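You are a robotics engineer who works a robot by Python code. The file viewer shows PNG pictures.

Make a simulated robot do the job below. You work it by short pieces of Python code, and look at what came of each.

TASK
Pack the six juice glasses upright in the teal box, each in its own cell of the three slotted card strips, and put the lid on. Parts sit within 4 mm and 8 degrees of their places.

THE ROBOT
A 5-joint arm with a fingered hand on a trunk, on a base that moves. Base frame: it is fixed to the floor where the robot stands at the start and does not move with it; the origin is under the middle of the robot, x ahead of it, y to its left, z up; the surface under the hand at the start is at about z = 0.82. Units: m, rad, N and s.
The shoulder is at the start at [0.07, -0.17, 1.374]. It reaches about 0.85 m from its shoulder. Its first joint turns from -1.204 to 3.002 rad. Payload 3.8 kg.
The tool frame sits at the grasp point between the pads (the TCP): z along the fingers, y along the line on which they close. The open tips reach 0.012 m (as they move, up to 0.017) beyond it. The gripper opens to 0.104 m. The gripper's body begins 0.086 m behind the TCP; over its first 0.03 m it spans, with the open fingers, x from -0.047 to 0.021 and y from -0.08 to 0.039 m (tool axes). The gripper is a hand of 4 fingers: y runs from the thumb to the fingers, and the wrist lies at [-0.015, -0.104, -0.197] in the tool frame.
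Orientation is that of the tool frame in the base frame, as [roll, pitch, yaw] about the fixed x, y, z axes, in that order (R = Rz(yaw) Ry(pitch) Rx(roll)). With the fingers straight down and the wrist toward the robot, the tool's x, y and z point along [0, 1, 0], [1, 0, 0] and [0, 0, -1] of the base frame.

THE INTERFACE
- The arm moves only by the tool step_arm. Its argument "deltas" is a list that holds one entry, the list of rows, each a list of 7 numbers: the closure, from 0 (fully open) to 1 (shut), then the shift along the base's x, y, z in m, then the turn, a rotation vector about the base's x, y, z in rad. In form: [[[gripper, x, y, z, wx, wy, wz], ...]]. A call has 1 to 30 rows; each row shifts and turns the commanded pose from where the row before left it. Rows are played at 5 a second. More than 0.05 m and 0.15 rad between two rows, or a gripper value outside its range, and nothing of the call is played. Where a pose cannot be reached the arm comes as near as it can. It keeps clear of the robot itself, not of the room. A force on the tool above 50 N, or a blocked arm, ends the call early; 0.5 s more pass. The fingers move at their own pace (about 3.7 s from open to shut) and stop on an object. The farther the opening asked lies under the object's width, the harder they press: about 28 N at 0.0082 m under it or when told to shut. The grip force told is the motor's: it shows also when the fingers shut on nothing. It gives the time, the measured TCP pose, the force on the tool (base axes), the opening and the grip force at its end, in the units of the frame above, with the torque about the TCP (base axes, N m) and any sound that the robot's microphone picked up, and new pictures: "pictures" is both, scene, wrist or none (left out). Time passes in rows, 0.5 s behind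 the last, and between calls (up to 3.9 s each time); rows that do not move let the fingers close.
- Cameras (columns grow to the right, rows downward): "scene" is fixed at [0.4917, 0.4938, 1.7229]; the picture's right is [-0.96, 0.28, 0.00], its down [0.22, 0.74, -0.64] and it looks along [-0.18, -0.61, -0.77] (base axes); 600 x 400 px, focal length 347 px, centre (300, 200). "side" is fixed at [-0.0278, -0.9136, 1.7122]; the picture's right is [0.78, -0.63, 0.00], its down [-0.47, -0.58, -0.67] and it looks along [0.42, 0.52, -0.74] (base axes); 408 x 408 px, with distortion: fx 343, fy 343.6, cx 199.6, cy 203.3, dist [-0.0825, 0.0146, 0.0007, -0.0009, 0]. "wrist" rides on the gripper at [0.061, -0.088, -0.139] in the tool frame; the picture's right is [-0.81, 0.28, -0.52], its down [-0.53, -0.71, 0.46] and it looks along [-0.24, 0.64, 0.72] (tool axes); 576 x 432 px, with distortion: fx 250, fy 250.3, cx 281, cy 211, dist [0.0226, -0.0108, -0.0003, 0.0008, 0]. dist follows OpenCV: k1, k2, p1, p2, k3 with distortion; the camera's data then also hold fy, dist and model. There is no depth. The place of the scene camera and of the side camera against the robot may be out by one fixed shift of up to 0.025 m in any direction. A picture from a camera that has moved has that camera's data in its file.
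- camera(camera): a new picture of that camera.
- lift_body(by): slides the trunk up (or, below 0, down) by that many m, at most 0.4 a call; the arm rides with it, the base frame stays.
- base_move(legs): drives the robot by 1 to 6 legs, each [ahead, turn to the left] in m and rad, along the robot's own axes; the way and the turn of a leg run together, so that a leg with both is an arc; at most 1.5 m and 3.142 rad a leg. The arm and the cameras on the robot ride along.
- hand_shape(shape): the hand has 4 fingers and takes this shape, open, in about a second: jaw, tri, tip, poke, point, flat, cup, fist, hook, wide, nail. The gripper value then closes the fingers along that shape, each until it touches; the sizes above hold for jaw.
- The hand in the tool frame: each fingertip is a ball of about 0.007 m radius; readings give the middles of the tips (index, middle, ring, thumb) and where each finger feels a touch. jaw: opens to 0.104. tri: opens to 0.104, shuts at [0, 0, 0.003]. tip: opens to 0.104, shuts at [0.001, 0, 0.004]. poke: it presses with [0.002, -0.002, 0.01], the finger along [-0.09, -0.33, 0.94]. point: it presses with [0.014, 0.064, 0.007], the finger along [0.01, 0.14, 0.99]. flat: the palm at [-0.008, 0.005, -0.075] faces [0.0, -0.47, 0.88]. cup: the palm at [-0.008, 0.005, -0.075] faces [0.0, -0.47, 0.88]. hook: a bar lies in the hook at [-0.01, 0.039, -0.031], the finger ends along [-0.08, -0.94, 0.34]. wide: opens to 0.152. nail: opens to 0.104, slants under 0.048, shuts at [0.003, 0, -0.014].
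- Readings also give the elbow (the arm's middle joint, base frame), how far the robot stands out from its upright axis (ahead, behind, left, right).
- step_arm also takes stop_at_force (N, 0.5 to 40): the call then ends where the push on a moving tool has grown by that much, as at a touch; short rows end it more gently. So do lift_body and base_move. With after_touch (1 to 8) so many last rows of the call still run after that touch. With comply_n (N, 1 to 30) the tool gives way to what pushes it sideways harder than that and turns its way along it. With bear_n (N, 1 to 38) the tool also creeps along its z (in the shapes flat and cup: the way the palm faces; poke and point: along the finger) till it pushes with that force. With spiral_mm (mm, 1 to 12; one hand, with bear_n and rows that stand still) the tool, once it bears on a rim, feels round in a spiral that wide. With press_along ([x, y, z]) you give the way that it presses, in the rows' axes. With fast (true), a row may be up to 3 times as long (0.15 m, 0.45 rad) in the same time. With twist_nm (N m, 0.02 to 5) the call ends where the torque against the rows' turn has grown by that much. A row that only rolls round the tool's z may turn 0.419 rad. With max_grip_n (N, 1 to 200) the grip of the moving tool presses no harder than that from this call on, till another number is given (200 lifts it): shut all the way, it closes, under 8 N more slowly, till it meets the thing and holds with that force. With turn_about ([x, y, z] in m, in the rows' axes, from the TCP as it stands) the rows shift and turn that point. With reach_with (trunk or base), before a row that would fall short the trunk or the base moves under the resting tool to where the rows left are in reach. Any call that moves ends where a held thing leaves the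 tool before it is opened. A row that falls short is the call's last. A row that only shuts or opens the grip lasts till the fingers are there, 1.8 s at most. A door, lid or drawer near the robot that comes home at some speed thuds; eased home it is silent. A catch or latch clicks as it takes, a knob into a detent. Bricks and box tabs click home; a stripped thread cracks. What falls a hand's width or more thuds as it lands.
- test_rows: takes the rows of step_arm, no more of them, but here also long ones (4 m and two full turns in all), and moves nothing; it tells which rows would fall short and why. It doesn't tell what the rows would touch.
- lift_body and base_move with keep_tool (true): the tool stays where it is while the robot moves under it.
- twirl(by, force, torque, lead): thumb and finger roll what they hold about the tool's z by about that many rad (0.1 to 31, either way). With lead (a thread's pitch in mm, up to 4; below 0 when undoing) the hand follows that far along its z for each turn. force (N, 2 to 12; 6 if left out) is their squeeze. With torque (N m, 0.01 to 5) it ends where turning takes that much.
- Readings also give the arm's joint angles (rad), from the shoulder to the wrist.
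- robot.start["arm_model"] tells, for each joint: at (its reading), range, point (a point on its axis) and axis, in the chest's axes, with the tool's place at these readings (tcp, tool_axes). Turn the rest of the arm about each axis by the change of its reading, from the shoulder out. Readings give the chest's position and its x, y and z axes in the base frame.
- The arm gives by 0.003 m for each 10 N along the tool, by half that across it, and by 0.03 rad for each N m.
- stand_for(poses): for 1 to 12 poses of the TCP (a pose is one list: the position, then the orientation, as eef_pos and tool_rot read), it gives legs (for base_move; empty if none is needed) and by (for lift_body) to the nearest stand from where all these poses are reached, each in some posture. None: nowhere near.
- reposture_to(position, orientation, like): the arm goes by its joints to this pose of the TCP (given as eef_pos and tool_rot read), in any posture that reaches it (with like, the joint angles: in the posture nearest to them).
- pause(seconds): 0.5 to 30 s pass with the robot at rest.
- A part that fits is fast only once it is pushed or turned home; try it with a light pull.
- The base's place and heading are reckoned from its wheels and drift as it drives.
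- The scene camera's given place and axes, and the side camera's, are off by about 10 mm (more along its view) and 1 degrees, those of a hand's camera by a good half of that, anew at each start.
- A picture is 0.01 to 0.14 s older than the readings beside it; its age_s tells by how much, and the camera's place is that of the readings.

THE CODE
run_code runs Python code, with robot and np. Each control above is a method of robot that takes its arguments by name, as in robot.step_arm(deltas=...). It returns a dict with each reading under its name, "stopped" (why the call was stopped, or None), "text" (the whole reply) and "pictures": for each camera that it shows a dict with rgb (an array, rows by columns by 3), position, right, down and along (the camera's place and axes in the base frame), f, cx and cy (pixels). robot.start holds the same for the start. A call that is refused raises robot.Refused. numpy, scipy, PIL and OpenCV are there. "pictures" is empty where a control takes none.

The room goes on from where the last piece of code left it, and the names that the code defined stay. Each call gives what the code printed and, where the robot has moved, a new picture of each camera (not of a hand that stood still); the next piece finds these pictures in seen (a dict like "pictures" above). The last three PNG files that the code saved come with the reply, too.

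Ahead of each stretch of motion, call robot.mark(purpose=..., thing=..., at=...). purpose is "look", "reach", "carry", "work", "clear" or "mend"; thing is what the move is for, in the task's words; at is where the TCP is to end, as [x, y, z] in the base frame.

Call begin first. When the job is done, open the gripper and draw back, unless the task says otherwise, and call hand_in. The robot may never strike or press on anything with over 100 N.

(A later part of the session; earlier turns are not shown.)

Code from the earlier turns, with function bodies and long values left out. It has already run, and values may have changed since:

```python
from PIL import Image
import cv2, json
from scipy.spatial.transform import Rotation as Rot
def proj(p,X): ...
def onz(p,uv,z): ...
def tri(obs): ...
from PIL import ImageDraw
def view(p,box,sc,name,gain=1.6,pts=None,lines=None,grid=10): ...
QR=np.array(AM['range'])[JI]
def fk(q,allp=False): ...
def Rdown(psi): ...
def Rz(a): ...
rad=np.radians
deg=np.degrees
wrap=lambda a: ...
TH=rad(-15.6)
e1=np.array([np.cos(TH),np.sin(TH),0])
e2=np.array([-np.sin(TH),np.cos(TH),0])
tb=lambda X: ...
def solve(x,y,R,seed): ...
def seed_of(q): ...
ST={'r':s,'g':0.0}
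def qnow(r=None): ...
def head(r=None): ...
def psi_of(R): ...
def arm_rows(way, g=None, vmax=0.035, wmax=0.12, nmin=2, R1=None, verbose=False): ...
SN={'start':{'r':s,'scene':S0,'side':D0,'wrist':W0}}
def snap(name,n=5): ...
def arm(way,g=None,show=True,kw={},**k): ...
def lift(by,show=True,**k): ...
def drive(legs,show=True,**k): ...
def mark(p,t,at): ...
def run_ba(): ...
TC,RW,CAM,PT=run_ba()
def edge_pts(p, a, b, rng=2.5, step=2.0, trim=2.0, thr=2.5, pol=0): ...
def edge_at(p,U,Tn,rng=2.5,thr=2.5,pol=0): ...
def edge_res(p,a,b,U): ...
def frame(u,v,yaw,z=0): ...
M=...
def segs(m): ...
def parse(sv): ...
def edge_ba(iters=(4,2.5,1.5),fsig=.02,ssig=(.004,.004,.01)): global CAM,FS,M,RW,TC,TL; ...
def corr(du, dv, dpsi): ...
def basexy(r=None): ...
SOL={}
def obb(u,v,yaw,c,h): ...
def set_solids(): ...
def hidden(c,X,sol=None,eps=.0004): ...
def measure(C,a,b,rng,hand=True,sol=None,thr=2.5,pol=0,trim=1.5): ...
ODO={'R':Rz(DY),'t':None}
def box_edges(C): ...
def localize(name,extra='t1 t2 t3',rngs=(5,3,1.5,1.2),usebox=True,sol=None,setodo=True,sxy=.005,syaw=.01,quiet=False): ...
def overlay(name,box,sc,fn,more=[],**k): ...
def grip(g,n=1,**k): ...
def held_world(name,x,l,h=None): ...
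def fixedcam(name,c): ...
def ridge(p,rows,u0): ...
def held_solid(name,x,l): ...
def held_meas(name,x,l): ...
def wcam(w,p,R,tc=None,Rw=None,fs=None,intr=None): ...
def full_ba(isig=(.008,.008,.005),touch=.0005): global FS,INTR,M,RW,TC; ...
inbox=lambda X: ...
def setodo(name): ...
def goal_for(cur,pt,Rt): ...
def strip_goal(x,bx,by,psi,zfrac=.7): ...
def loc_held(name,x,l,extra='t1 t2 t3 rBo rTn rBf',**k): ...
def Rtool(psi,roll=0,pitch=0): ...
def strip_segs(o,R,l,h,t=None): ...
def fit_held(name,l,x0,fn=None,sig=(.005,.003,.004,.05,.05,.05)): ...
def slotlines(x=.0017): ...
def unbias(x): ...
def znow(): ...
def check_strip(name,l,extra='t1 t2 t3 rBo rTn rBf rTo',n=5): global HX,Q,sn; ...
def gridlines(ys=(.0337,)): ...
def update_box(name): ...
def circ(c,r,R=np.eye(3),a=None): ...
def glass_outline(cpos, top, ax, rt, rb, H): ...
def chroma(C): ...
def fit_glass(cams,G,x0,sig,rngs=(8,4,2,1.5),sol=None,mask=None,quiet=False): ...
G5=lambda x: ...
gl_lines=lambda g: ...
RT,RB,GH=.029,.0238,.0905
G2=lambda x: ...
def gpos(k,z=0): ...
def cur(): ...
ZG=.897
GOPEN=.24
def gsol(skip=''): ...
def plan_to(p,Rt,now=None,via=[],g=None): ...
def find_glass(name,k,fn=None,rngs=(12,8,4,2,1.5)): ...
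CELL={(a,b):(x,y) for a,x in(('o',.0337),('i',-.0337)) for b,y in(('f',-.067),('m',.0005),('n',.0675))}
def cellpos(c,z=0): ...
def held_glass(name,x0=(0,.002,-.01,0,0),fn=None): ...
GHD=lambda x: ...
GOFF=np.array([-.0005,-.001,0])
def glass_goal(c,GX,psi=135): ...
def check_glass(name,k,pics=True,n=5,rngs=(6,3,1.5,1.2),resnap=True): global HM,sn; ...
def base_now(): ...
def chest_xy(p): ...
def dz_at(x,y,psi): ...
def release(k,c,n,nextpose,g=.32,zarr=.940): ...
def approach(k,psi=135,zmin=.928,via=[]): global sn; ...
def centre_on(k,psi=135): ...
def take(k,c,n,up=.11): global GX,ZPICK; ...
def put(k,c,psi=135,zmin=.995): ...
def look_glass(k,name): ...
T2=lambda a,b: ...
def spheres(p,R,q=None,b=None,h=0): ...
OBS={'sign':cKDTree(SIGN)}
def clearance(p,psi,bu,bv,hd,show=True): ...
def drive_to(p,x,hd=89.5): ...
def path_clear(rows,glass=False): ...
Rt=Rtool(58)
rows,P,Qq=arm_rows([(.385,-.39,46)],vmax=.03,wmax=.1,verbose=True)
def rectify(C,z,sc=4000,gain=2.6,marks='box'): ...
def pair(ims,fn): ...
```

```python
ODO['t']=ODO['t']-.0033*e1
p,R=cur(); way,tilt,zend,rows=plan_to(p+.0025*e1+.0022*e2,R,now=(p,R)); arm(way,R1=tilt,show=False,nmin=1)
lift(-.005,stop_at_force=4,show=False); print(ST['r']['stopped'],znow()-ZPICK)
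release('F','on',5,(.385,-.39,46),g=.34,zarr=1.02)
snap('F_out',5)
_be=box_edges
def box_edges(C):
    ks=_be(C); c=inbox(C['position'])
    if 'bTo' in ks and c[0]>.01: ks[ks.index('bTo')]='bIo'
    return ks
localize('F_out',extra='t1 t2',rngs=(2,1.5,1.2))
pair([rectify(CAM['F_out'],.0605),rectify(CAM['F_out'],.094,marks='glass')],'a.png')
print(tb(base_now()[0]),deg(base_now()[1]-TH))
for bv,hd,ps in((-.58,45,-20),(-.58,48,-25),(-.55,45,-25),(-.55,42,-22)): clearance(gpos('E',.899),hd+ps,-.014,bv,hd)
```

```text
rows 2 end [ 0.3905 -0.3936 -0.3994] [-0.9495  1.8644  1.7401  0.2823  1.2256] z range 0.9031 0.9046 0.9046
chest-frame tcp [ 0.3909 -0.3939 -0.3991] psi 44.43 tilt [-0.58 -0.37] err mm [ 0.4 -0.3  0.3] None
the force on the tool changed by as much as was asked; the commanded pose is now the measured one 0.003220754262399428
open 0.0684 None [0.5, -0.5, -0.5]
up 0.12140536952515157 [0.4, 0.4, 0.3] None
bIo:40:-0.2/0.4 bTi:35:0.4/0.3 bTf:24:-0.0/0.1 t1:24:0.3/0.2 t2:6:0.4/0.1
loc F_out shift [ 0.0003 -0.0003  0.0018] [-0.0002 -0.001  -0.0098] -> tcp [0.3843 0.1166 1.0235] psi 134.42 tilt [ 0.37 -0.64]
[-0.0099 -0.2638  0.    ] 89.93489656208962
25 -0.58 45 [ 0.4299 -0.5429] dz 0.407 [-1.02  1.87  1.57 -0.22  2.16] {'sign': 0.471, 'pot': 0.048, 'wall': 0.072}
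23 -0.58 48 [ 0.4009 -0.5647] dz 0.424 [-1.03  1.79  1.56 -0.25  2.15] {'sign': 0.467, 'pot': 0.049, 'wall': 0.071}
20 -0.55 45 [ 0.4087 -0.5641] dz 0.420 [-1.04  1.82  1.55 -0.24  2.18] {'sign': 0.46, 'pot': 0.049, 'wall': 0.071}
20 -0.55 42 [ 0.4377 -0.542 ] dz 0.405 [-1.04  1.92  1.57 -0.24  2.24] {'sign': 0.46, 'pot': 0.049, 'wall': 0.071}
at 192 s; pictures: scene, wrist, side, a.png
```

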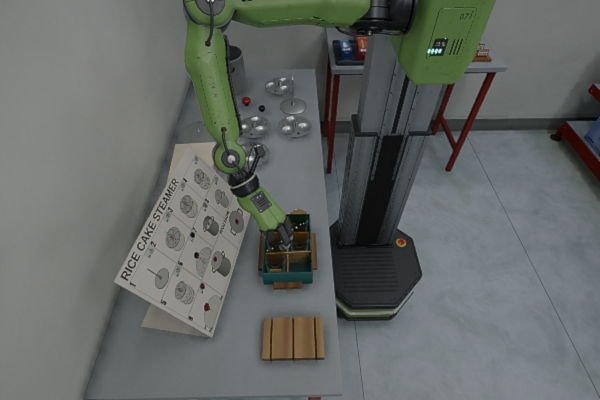

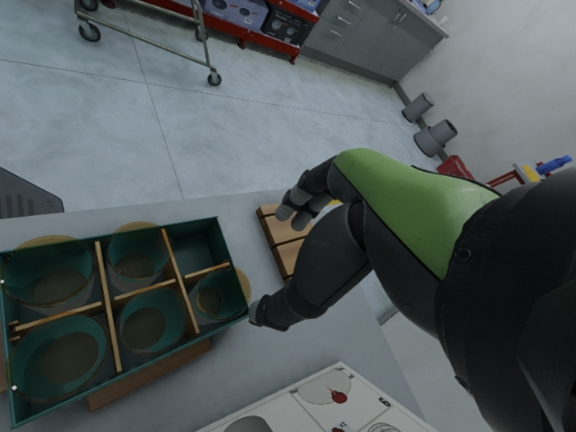

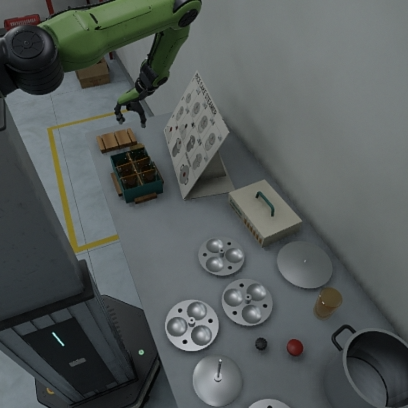

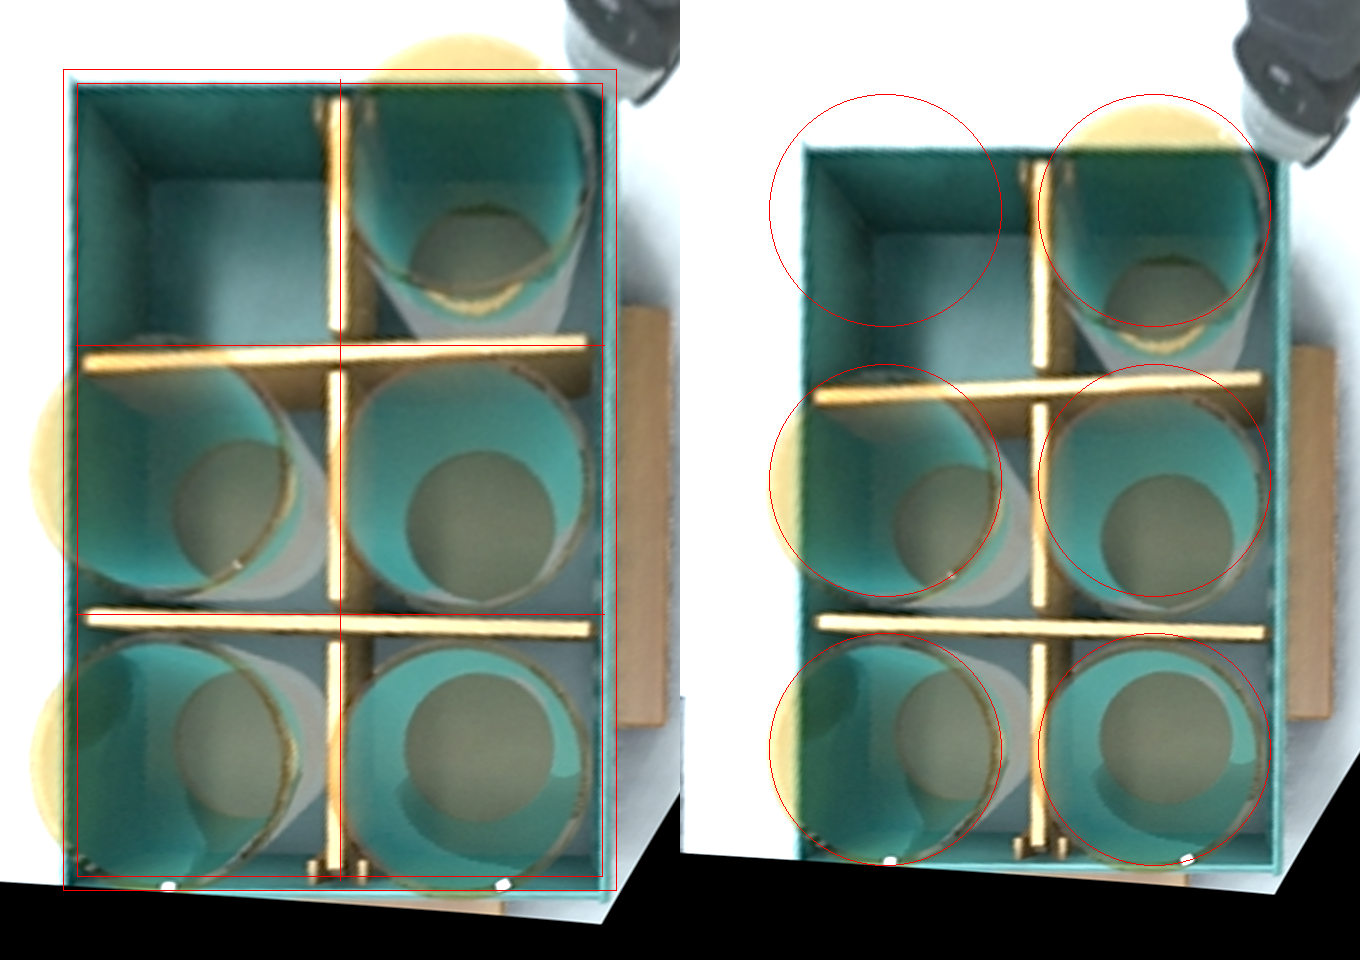

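```python
def odo_turn(a):
    b,h=base_now(); ODO['R']=Rz(a)@ODO['R']; ODO['t']=Rz(a)@(ODO['t']-b)+b
odo_turn(.006)
mark('reach','juice glass 6',gpos('E',ZG))
h0=head(); drive([(-.30,0),(0,rad(-43.5))],show=False); odo_turn(-.015*wrap(head()-h0)); print(ST['r']['stopped'],tb(base_now()[0]),deg(base_now()[1]-TH))
snap('E_hi',4)
SOL['lid']=obb(M['du'],M['dv'],M['dy'],(0,0,M['dh']/2),(M['dw'],M['dl'],M['dh']/2))
Rt=Rtool(27); way,tilt,zend,rows=plan_to(gpos('E')-Rt@GOFF,Rt,g=GOPEN); print(robot.test_rows(deltas=[rows])['text'][:80])
if path_clear(rows)>.025: d=approach('E',27)
```

```text
None [-0.0001 -0.569   0.    ] 46.5677063763286
rows 13 end [ 0.4048 -0.5535 -0.42  ] [-0.9949  1.768   1.5649 -0.2     2.0501] z range 1.0014 1.0226 1.002
every row is in reach
fingertips at the last pose, as now bent (base frame): [[0
path clearance {'sign': 0.353, 'pot': 0.063, 'wall': 0.077}
rows 13 end [ 0.4048 -0.5535 -0.42  ] [-0.9949  1.768   1.5649 -0.2     2.0501] z range 1.0014 1.0226 1.002
chest-frame tcp [ 0.4047 -0.5541 -0.42  ] psi -19.35 tilt [-0.22  0.13] err mm [-0.1 -0.5 -0. ] None
glass fit [ 0.6721 -0.6527  0.0044] n 71 inl 0.99 mad 0.11
glass rim in tool [0.0071 0.0009 0.0921] table offset [-0.0021  0.0077]
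at 199 s; pictures: scene, wrist, side, a.png
```

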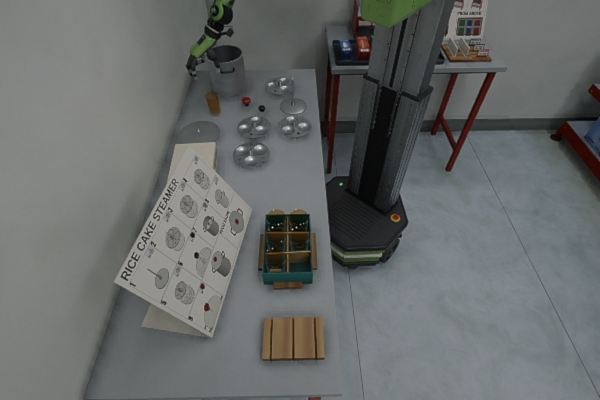

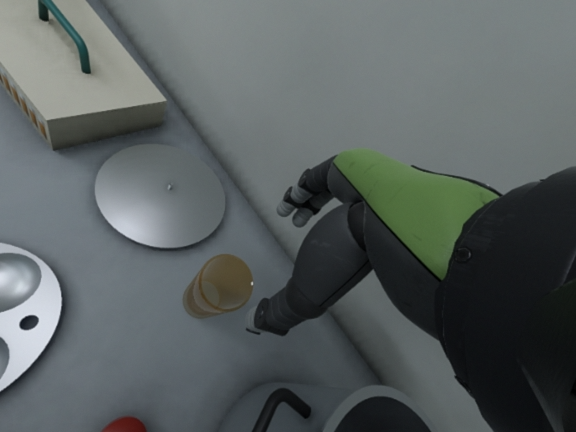

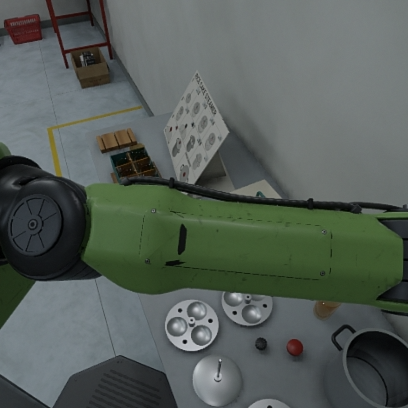

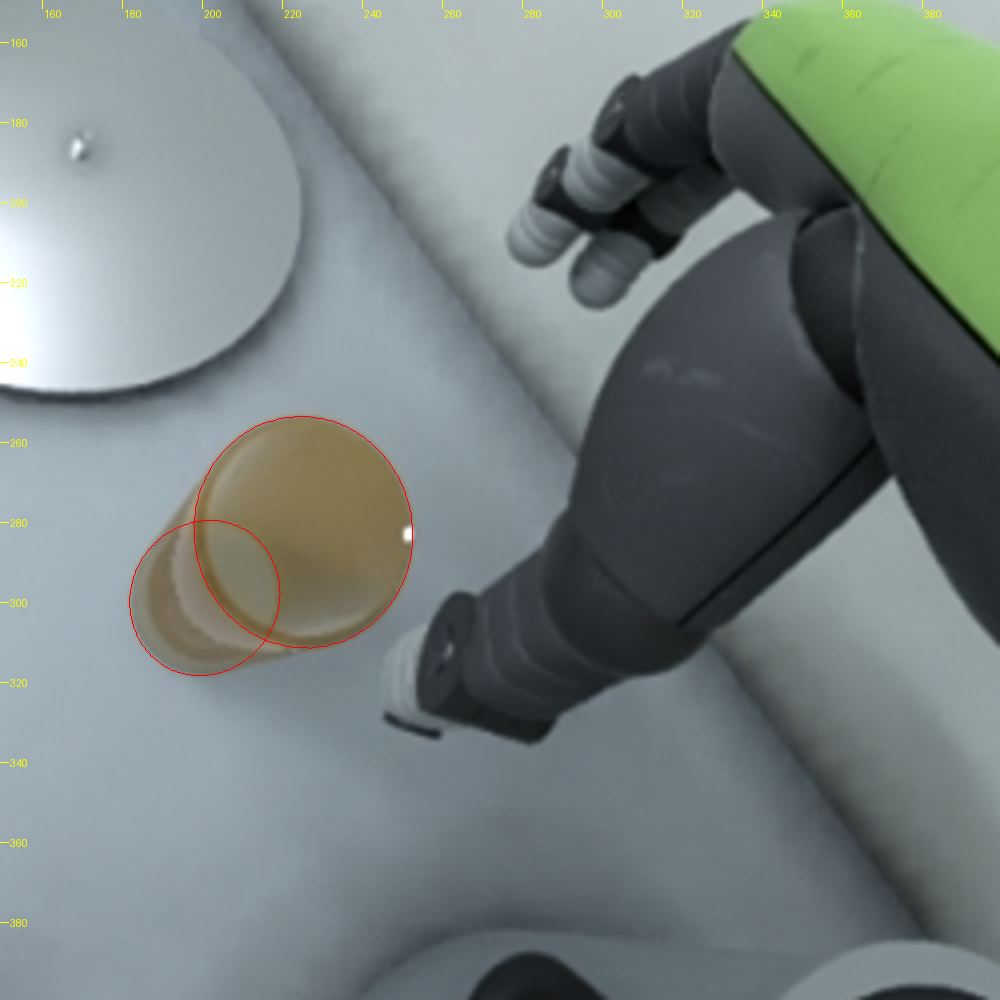

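```python
centre_on('E',27); take('E','in',6,up=.08)
rows,P,Qq=arm_rows([(.39,-.325,45.5)],vmax=.03,wmax=.1,verbose=True); assert path_clear(rows,True)>.025 and P[2]+ST['r']['chest position'][2]>1.008
arm([(.39,-.325,45.5)],show=False,vmax=.03,wmax=.1)
b,h=base_now(); turn=wrap(TH+rad(89.7)-h); d=(Rz(-h-turn)@(cellpos('in')-b))[0]-.394
h0=head(); drive([(0,turn),(d/1.025,0)],show=False); print(ST['r']['stopped'],tb(base_now()[0]),deg(base_now()[1]-TH))
a=-.015*wrap(head()-h0); ODO['R']=Rz(a)@ODO['R']; ODO['t']=Rz(a)@(ODO['t']-b)+b
_gs=gsol; gsol=lambda skip='':dict(SOL)
b=check_glass('E_box','E',rngs=(10,6,3,1.5,1.2))
pair([rectify(CAM['E_box'],.0605),rectify(CAM['E_box'],.094,marks='glass')],'a.png')
```

```text
rows 2 end [ 0.4089 -0.5472 -0.4185] [-1.0013  1.7894  1.5832 -0.2208  2.0693] z range 1.002 1.0037 1.0037
chest-frame tcp [ 0.4092 -0.5473 -0.4181] psi -19.91 tilt [ 0.07 -0.24] err mm [ 0.3 -0.1  0.4] None
down [-0.6, -0.3, -0.5] None
grip 0.0475 11.9 [[0.0086, 0.0251, 0.004], [-0.0067, 0.026, 0.0048], None, [0.0011, -0.0297, 0.0029]] [0.1, -0.2, -0.6] 0.8975505728628526
None 0.0474 [[0.0078, 0.025, 0.0047], [-0.0066, 0.0259, 0.0037], None, [0.0009, -0.0288, 0.0028]]
glass fit [-0.0005 -0.003  -0.0119 -0.0203  0.0277] n 32 inl 1.0 mad 0.14
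rows 16 end [ 0.39   -0.325  -0.3797] [-0.9064  1.9286  1.9685  0.0785  1.2865] z range 0.9774 1.0172 1.0172
path clearance {'sign': 0.317, 'pot': 0.064, 'wall': 0.081}
chest-frame tcp [ 0.3908 -0.3248 -0.3786] psi 45.47 tilt [0.24 0.17] err mm [0.8 0.2 1.1] None
None [-0.0104 -0.2746  0.    ] 90.7774678678293
bTo:11:0.4/0.5 bTi:31:0.1/0.2 bTn:16:0.6/0.1 bTf:24:-0.1/0.1 t2:16:-0.1/0.1 t3:29:0.2/0.2 rBf:4:-0.0/0.0 rTn:4:0.0/0.0
loc E_box shift [-0.0008 -0.001   0.0009] [-0.001  -0.0007  0.0008] -> tcp [0.3169 0.111  1.0169] psi 135.66 tilt [-0.16 -0.11]
rim, foot in box [[-0.0338  0.0588  0.2127]
 [-0.0346  0.0617  0.1223]]
at 212 s; pictures: scene, wrist, side, c.png, b.png, a.png
```

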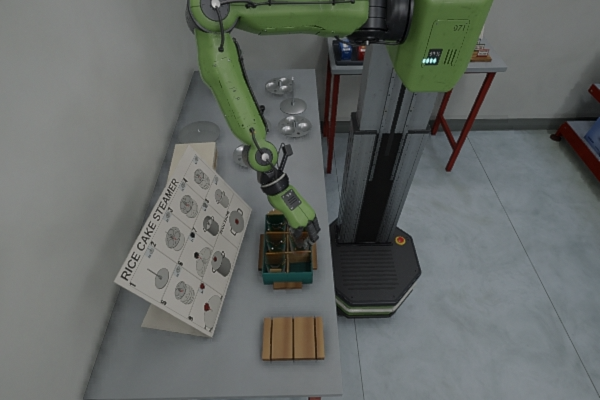

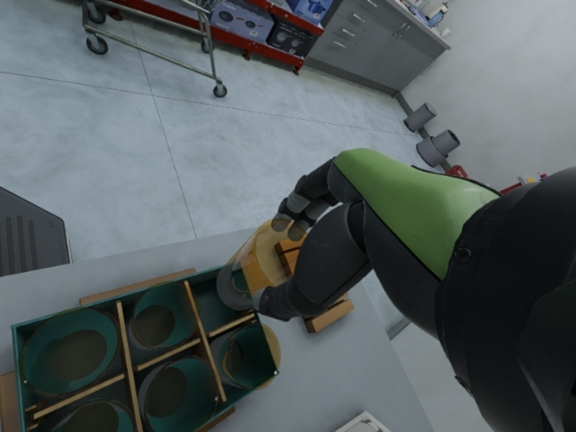

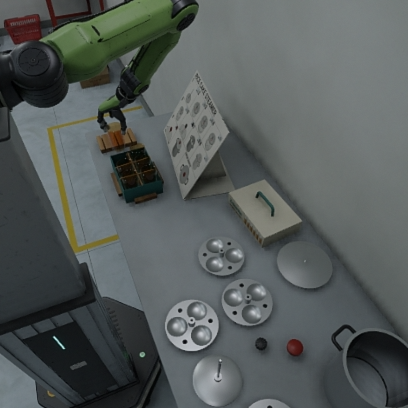

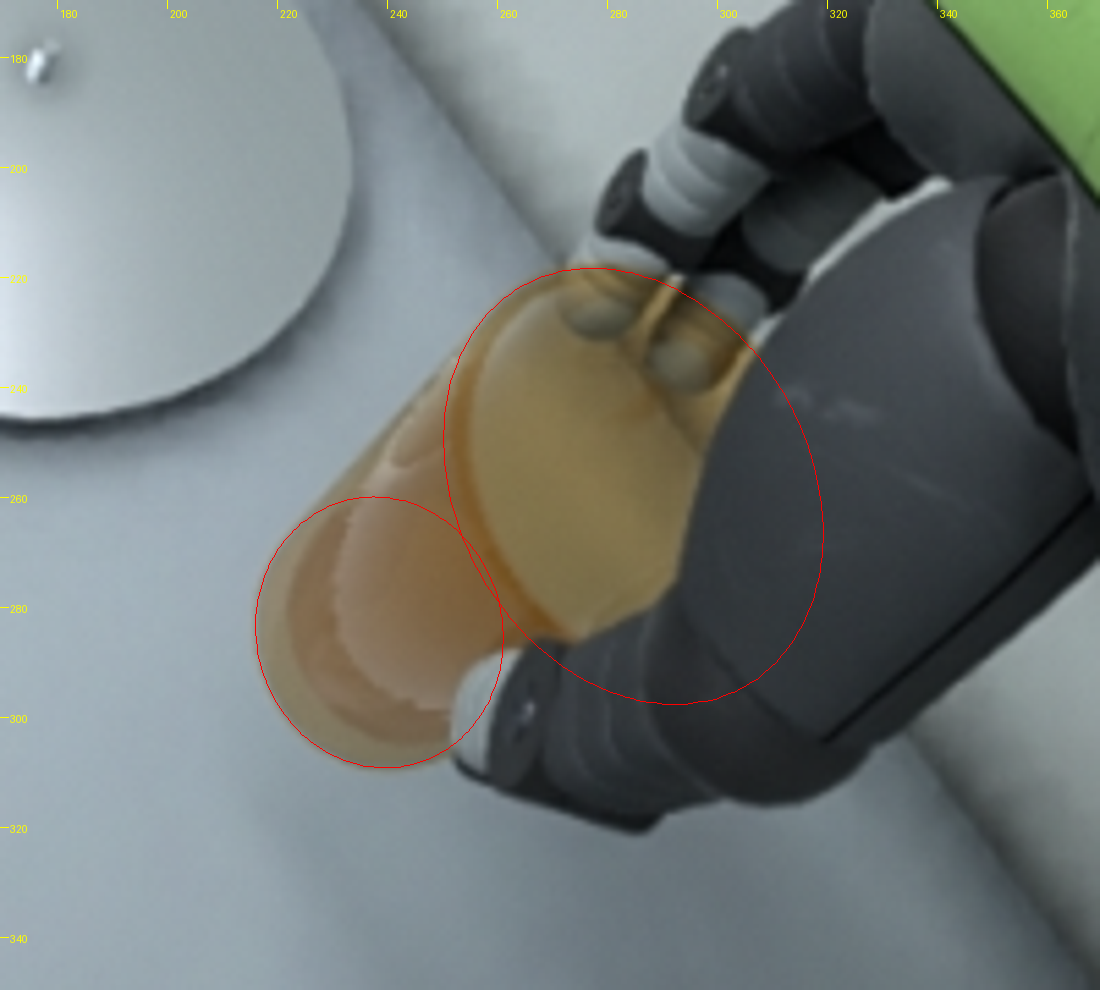

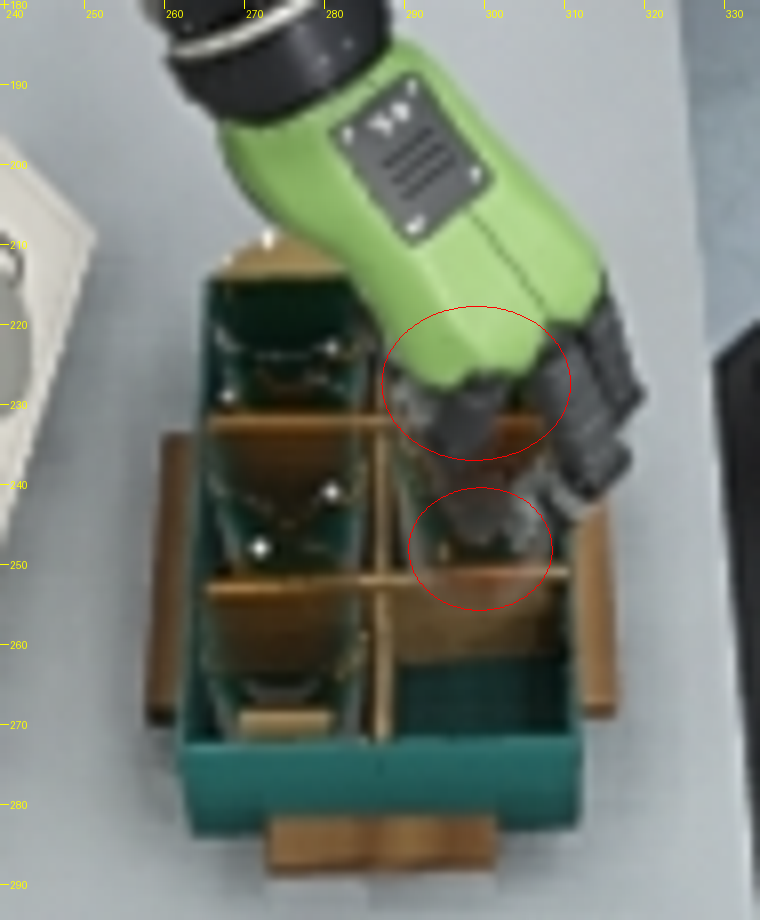

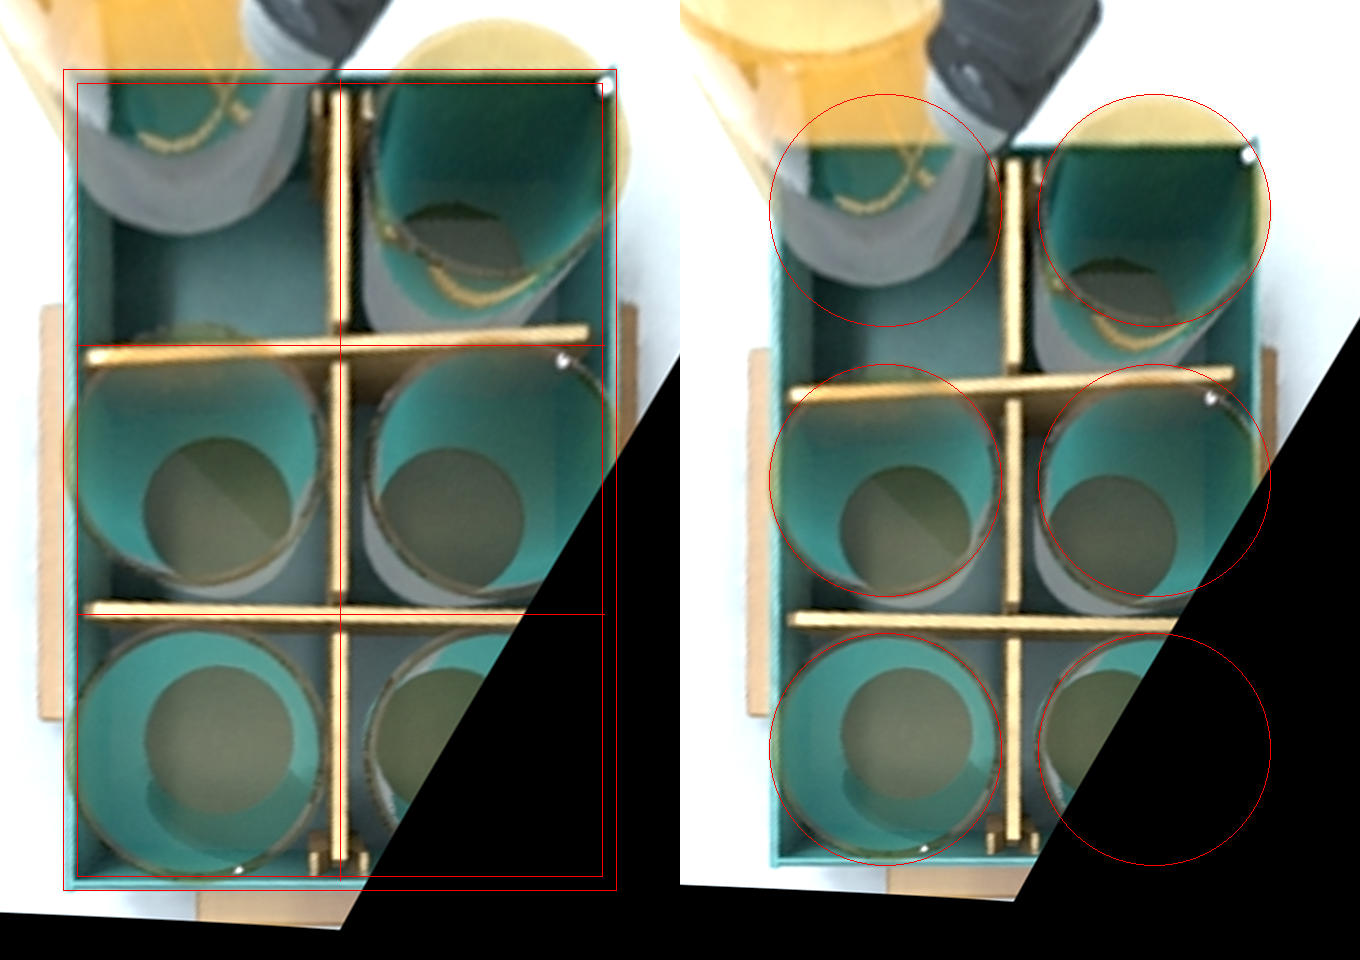

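```python
CELL[('i','n')]=(-.0337,.068)
put('E','in')
pair([rectify(CAM['E_home'],.0605),rectify(CAM['E_home'],.094,marks='glass')],'a.png')
Fd=frame(M['du'],M['dv'],M['dy'],M['z0']); inlid=lambda X:(X-Fd(0,0,0))@Rz(TH+M['dy'])
print('foot',inlid(PT['hfoot']))
print('corner',[ (inlid(X),e) for X,e in [tri([(CAM['arm0'],(323.2,377)),(CAM['side'],(258.6,192)),(CAM['start'],(291,241.5)),(CAM['up0'],(262.5,259.3))])]])
print('far foot',inlid(onz(CAM['side'],(271.9,215),M['z0']+M['dh'])))
hl=lambda h,l=.04:[[Fd(0,l,M['dh']),Fd(0,l,M['dh']+h),Fd(0,-l,M['dh']+h),Fd(0,-l,M['dh'])]]
view(CAM['arm0'],(280,340,370,432),10,'b.png',lines=hl(.028))
view(SN['E_pre']['wrist'],(0,0,190,170),6,'c.png',gain=1.7,grid=20)
```

```text
rows 2 end [ 0.399  -0.3247 -0.3719] [-0.8968  1.9706  1.9577  0.0909  1.3433] z range 1.0179 1.0247 1.0247
chest-frame tcp [ 0.3999 -0.3252 -0.3713] psi 45.03 tilt [-0.68 -0.22] err mm [ 0.9 -0.5  0.6] None
bTo:12:0.1/0.3 bTi:36:0.1/0.1 bTn:16:0.6/0.1 bTf:23:-0.2/0.2 t2:15:-0.1/0.1 t3:28:0.2/0.3 rBf:3:-0.1/0.1 rTn:3:0.0/0.0
loc E_over shift [ 0.0007 -0.0007  0.001 ] [-0.0011 -0.0005  0.0046] -> tcp [0.3176 0.1176 1.025 ] psi 135.32 tilt [ 0.18 -0.81]
rim, foot in box [[-0.0331  0.0656  0.2208]
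 [-0.0333  0.0674  0.1304]]
off cell [ 0.0005 -0.0015]
entry [0.1, -0.4, -1.4] None
set the force on the tool changed by as much as was asked; the commanded pose is now the measured one [-1.1, 0.2, -1.5] 0.0033175480309450833
bTo:11:-0.0/0.1 bTi:23:-0.3/0.3 bTn:15:0.0/0.1 t3:26:-0.7/0.4 rBf:8:-0.1/0.1
loc E_home shift [ 0.0007 -0.0006  0.0003] [-0.0004  0.0018 -0.0018] -> tcp [0.32   0.1165 0.9004] psi 135.12 tilt [-0.19 -0.93]
rim, foot in box [[-0.0307  0.0645  0.0962]
 [-0.0315  0.0661  0.0057]]
foot [-0.0011  0.0456  0.0558]
corner [(array([0.0009, 0.0405, 0.0817]), [array([-0.2, -0.6]), array([-0.2,  0.4]), array([ 0.2, -0.5]), array([ 0.6, -0.2])])]
far foot [ 0.001  -0.0439  0.0552]
at 217 s; pictures: scene, wrist, side, a.png, b.png, c.png
```

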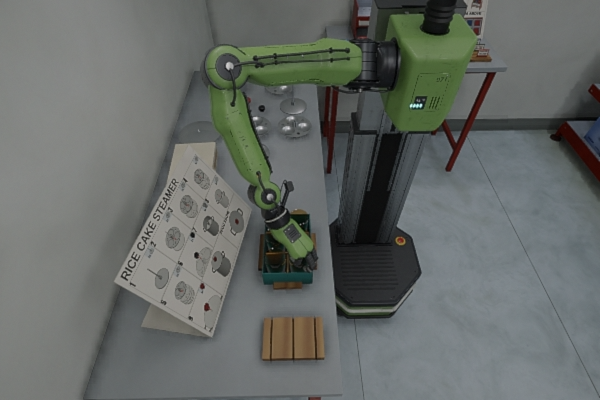

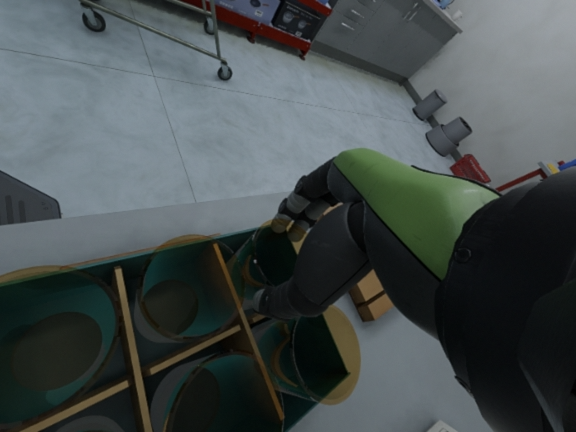

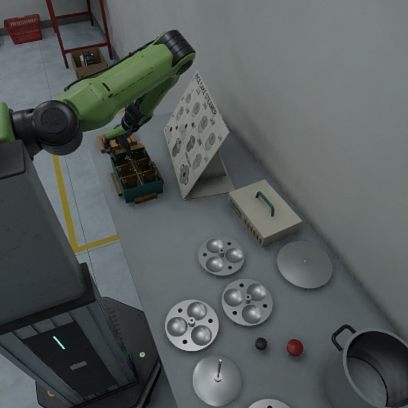

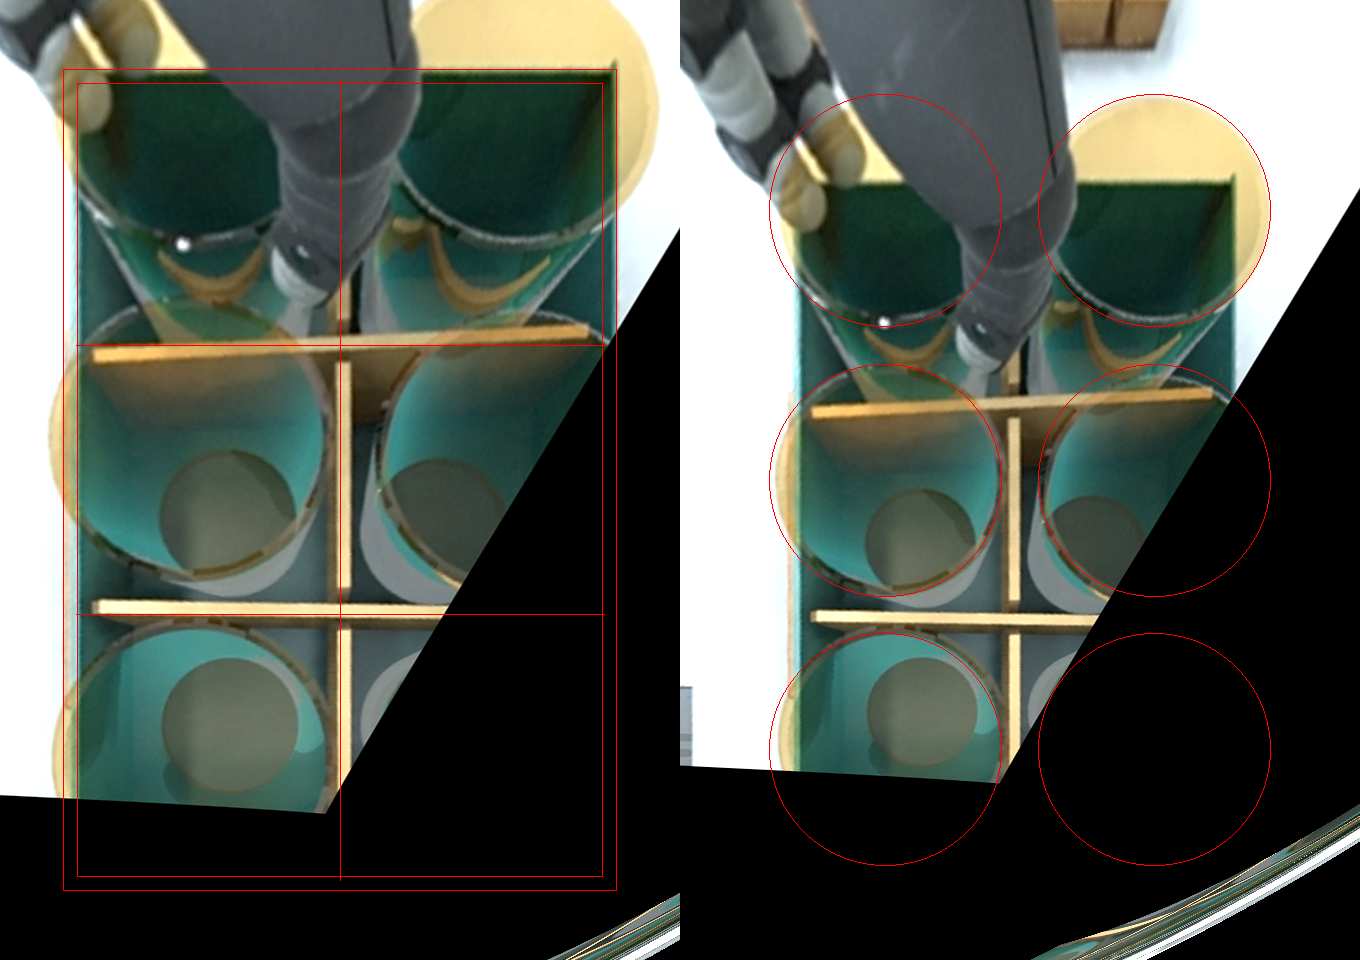

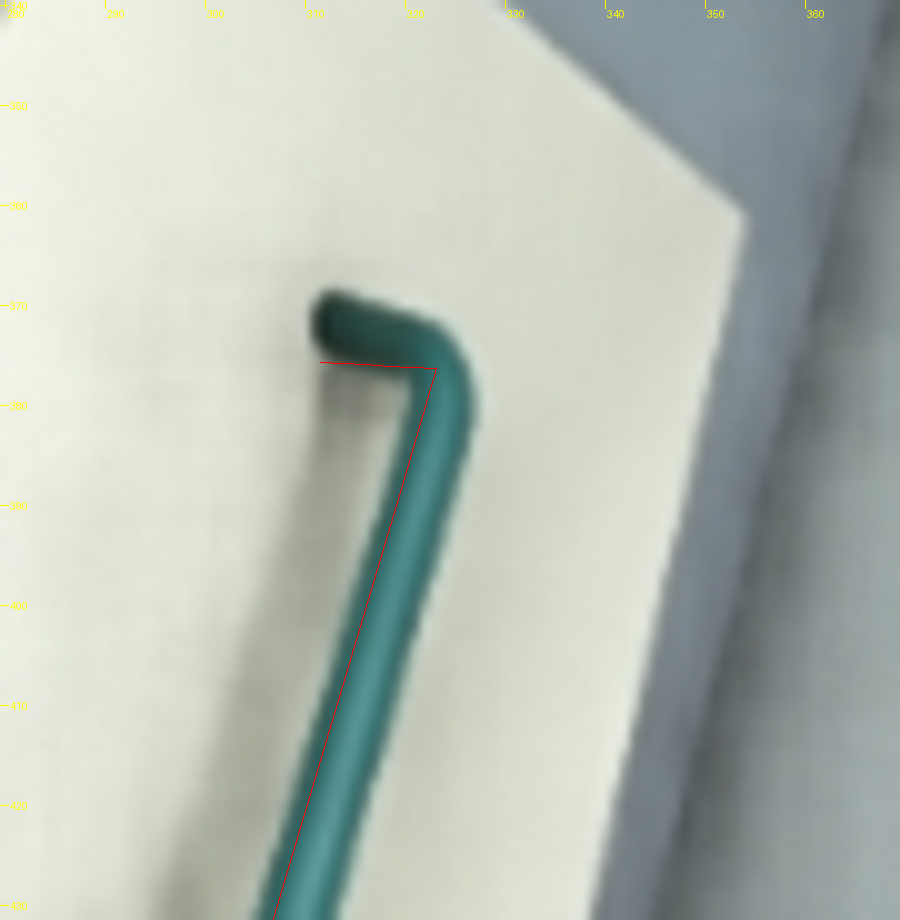

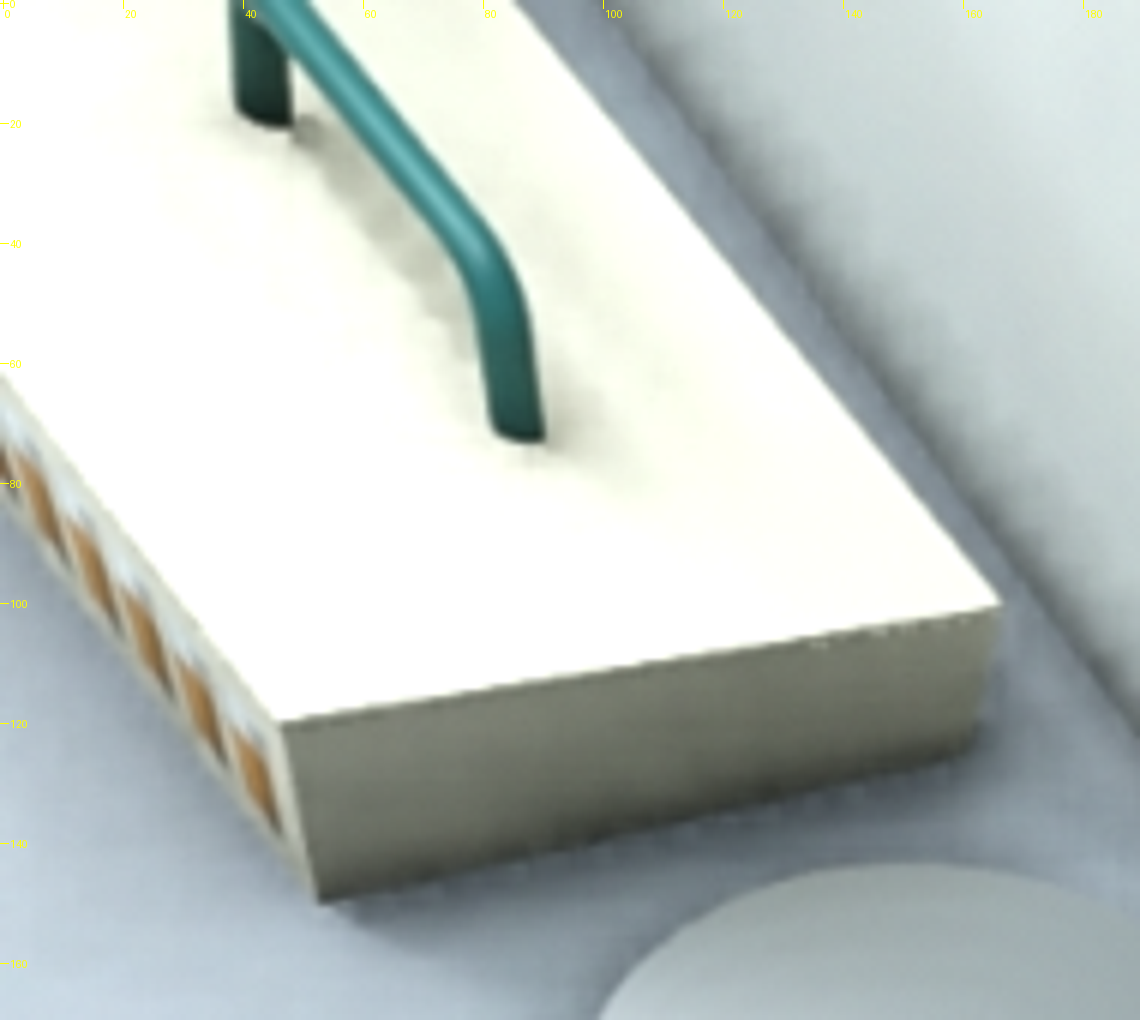

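```python
LIDP=Fd(0,0,.0845); LPSI=deg(M['dy'])
def chain(way,q=None,n=25):
    q=qnow() if q is None else q; p,R=fk(q); sd=seed_of(q); W=np.array([[p[0],p[1],deg(psi_of(R))]]+list(way)); out=[]
    for a,b in zip(W,W[1:]):
        for t in np.linspace(0,1,n)[1:]:
            w=a+(b-a)*t; P,Qq,sd,e=solve(w[0],w[1],Rdown(rad(w[2])),sd); out.append((P,w[2],Qq,e))
    return out
marg=lambda Qq:min((Qq-QR[:,0]).min(),(QR[:,1]-Qq).min())
for hd in(45,52,58,64):
    for bu in(-.01,.04):
        for bv in(-.14,-.11,-.08,-.05,-.02):
            c=Rz(-TH-rad(hd))@(LIDP-bu*e1-bv*e2); o=chain([(.3,-.62,0),(c[0],c[1],LPSI-hd)],n=7); P,_,Qq,e=o[-1]
            if e<1e-4 and marg(Qq)>.03:
                sd=seed_of(Qq); dq=[np.abs(solve(c[0]+a,c[1]+b,Rdown(rad(LPSI-hd+g)),sd)[1]-Qq).max().round(3) for a,b,g in((.01,0,0),(0,.01,0),(0,0,1))]
                print(hd,bu,bv,P,Qq.round(2),'dq',[float(v) for v in dq])
```

```text
45 -0.01 -0.05 [ 0.3256 -0.6712 -0.4417] [-1.09  1.65  1.29 -0.13  2.27] dq [0.038, 0.038, 0.027]
45 -0.01 -0.02 [ 0.3044 -0.6924 -0.4424] [-1.06  1.59  1.22 -0.06  2.21] dq [0.036, 0.039, 0.025]
45 0.04 -0.11 [ 0.3327 -0.5934 -0.4598] [-1.1   1.67  1.57 -0.42  2.29] dq [0.051, 0.035, 0.032]
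45 0.04 -0.08 [ 0.3115 -0.6146 -0.4673] [-1.06  1.57  1.51 -0.34  2.19] dq [0.049, 0.036, 0.029]
45 0.04 -0.05 [ 0.2902 -0.6358 -0.4748] [-1.02  1.49  1.43 -0.27  2.1 ] dq [0.046, 0.035, 0.027]
45 0.04 -0.02 [ 0.269  -0.657  -0.4811] [-0.99  1.43  1.34 -0.18  2.03] dq [0.043, 0.035, 0.024]
52 -0.01 -0.11 [ 0.2887 -0.6689 -0.4629] [-1.12  1.59  1.35 -0.24  2.32] dq [0.044, 0.037, 0.031]
52 -0.01 -0.08 [ 0.265  -0.6874 -0.4672] [-1.08  1.51  1.27 -0.17  2.24] dq [0.042, 0.037, 0.029]
52 -0.01 -0.05 [ 0.2414 -0.7058 -0.4705] [-1.04  1.45  1.19 -0.09  2.16] dq [0.039, 0.037, 0.026]
52 -0.01 -0.02 [ 0.2177 -0.7243 -0.4716] [-1.02  1.39  1.1  -0.    2.11] dq [0.036, 0.038, 0.024]
52 0.04 -0.14 [ 0.2815 -0.611  -0.4814] [-1.08  1.52  1.55 -0.45  2.25] dq [0.059, 0.035, 0.035]
52 0.04 -0.11 [ 0.2579 -0.6295 -0.493 ] [-1.03  1.42  1.47 -0.38  2.13] dq [0.056, 0.034, 0.032]
52 0.04 -0.08 [ 0.2342 -0.648  -0.5045] [-0.98  1.33  1.38 -0.29  2.03] dq [0.052, 0.033, 0.028]
52 0.04 -0.05 [ 0.2106 -0.6664 -0.5142] [-0.95  1.26  1.28 -0.2   1.96] dq [0.047, 0.031, 0.025]
52 0.04 -0.02 [ 0.187  -0.6849 -0.5205] [-0.92  1.21  1.17 -0.1   1.9 ] dq [0.042, 0.03, 0.022]
58 -0.01 -0.14 [ 0.2426 -0.6795 -0.4803] [-1.11  1.49  1.33 -0.27  2.32] dq [0.048, 0.036, 0.034]
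58 -0.01 -0.11 [ 0.2172 -0.6954 -0.4873] [-1.06  1.4   1.25 -0.2   2.22] dq [0.045, 0.036, 0.031]
58 -0.01 -0.08 [ 0.1917 -0.7113 -0.4933] [-1.02  1.33  1.16 -0.12  2.14] dq [0.042, 0.035, 0.028]
58 -0.01 -0.05 [ 0.1663 -0.7272 -0.4968] [-0.99  1.28  1.06 -0.03  2.07] dq [0.038, 0.034, 0.025]
58 -0.01 -0.02 [ 0.1408 -0.7431 -0.4968] [-0.96  1.24  0.96  0.07  2.02] dq [0.033, 0.034, 0.023]
58 0.04 -0.14 [ 0.2161 -0.6371 -0.5146] [-1.    1.3   1.44 -0.4   2.1 ] dq [0.065, 0.032, 0.035]
58 0.04 -0.11 [ 0.1907 -0.653  -0.5311] [-0.94  1.2   1.32 -0.31  1.98] dq [0.06, 0.035, 0.03]
58 0.04 -0.08 [ 0.1652 -0.6689 -0.5449] [-0.89  1.12  1.2  -0.2   1.89] dq [0.053, 0.041, 0.025]
58 0.04 -0.05 [ 0.1398 -0.6848 -0.5537] [-0.85  1.07  1.08 -0.1   1.83] dq [0.044, 0.042, 0.022]
58 0.04 -0.02 [ 0.1143 -0.7007 -0.5566] [-0.82  1.04  0.96  0.01  1.8 ] dq [0.04, 0.041, 0.019]
64 -0.01 -0.14 [ 0.1702 -0.7011 -0.5066] [-1.04  1.3   1.22 -0.22  2.2 ] dq [0.049, 0.033, 0.033]
64 -0.01 -0.11 [ 0.1433 -0.7143 -0.5156] [-0.99  1.22  1.11 -0.13  2.11] dq [0.045, 0.031, 0.03]
64 -0.01 -0.08 [ 0.1163 -0.7274 -0.5217] [-0.95  1.16  1.   -0.04  2.04] dq [0.039, 0.034, 0.026]
64 -0.01 -0.05 [ 0.0894 -0.7406 -0.5232] [-0.91  1.12  0.89  0.06  1.99] dq [0.033, 0.036, 0.024]
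64 -0.01 -0.02 [ 0.0624 -0.7537 -0.5194] [-0.89  1.09  0.77  0.17  1.96] dq [0.035, 0.036, 0.021]
64 0.04 -0.14 [ 0.1483 -0.6562 -0.5631] [-0.86  1.06  1.22 -0.3   1.91] dq [0.073, 0.066, 0.033]
64 0.04 -0.11 [ 0.1214 -0.6693 -0.582 ] [-0.79  0.98  1.07 -0.18  1.81] dq [0.063, 0.07, 0.025]
64 0.04 -0.08 [ 0.0944 -0.6825 -0.5918] [-0.74  0.93  0.92 -0.06  1.75] dq [0.062, 0.064, 0.02]
64 0.04 -0.05 [ 0.0674 -0.6956 -0.5931] [-0.72  0.91  0.79  0.05  1.72] dq [0.057, 0.055, 0.019]
64 0.04 -0.02 [ 0.0405 -0.7088 -0.5873] [-0.71  0.91  0.68  0.17  1.72] dq [0.051, 0.048, 0.019]
at 217 s; pictures: none, as the robot has not moved
```

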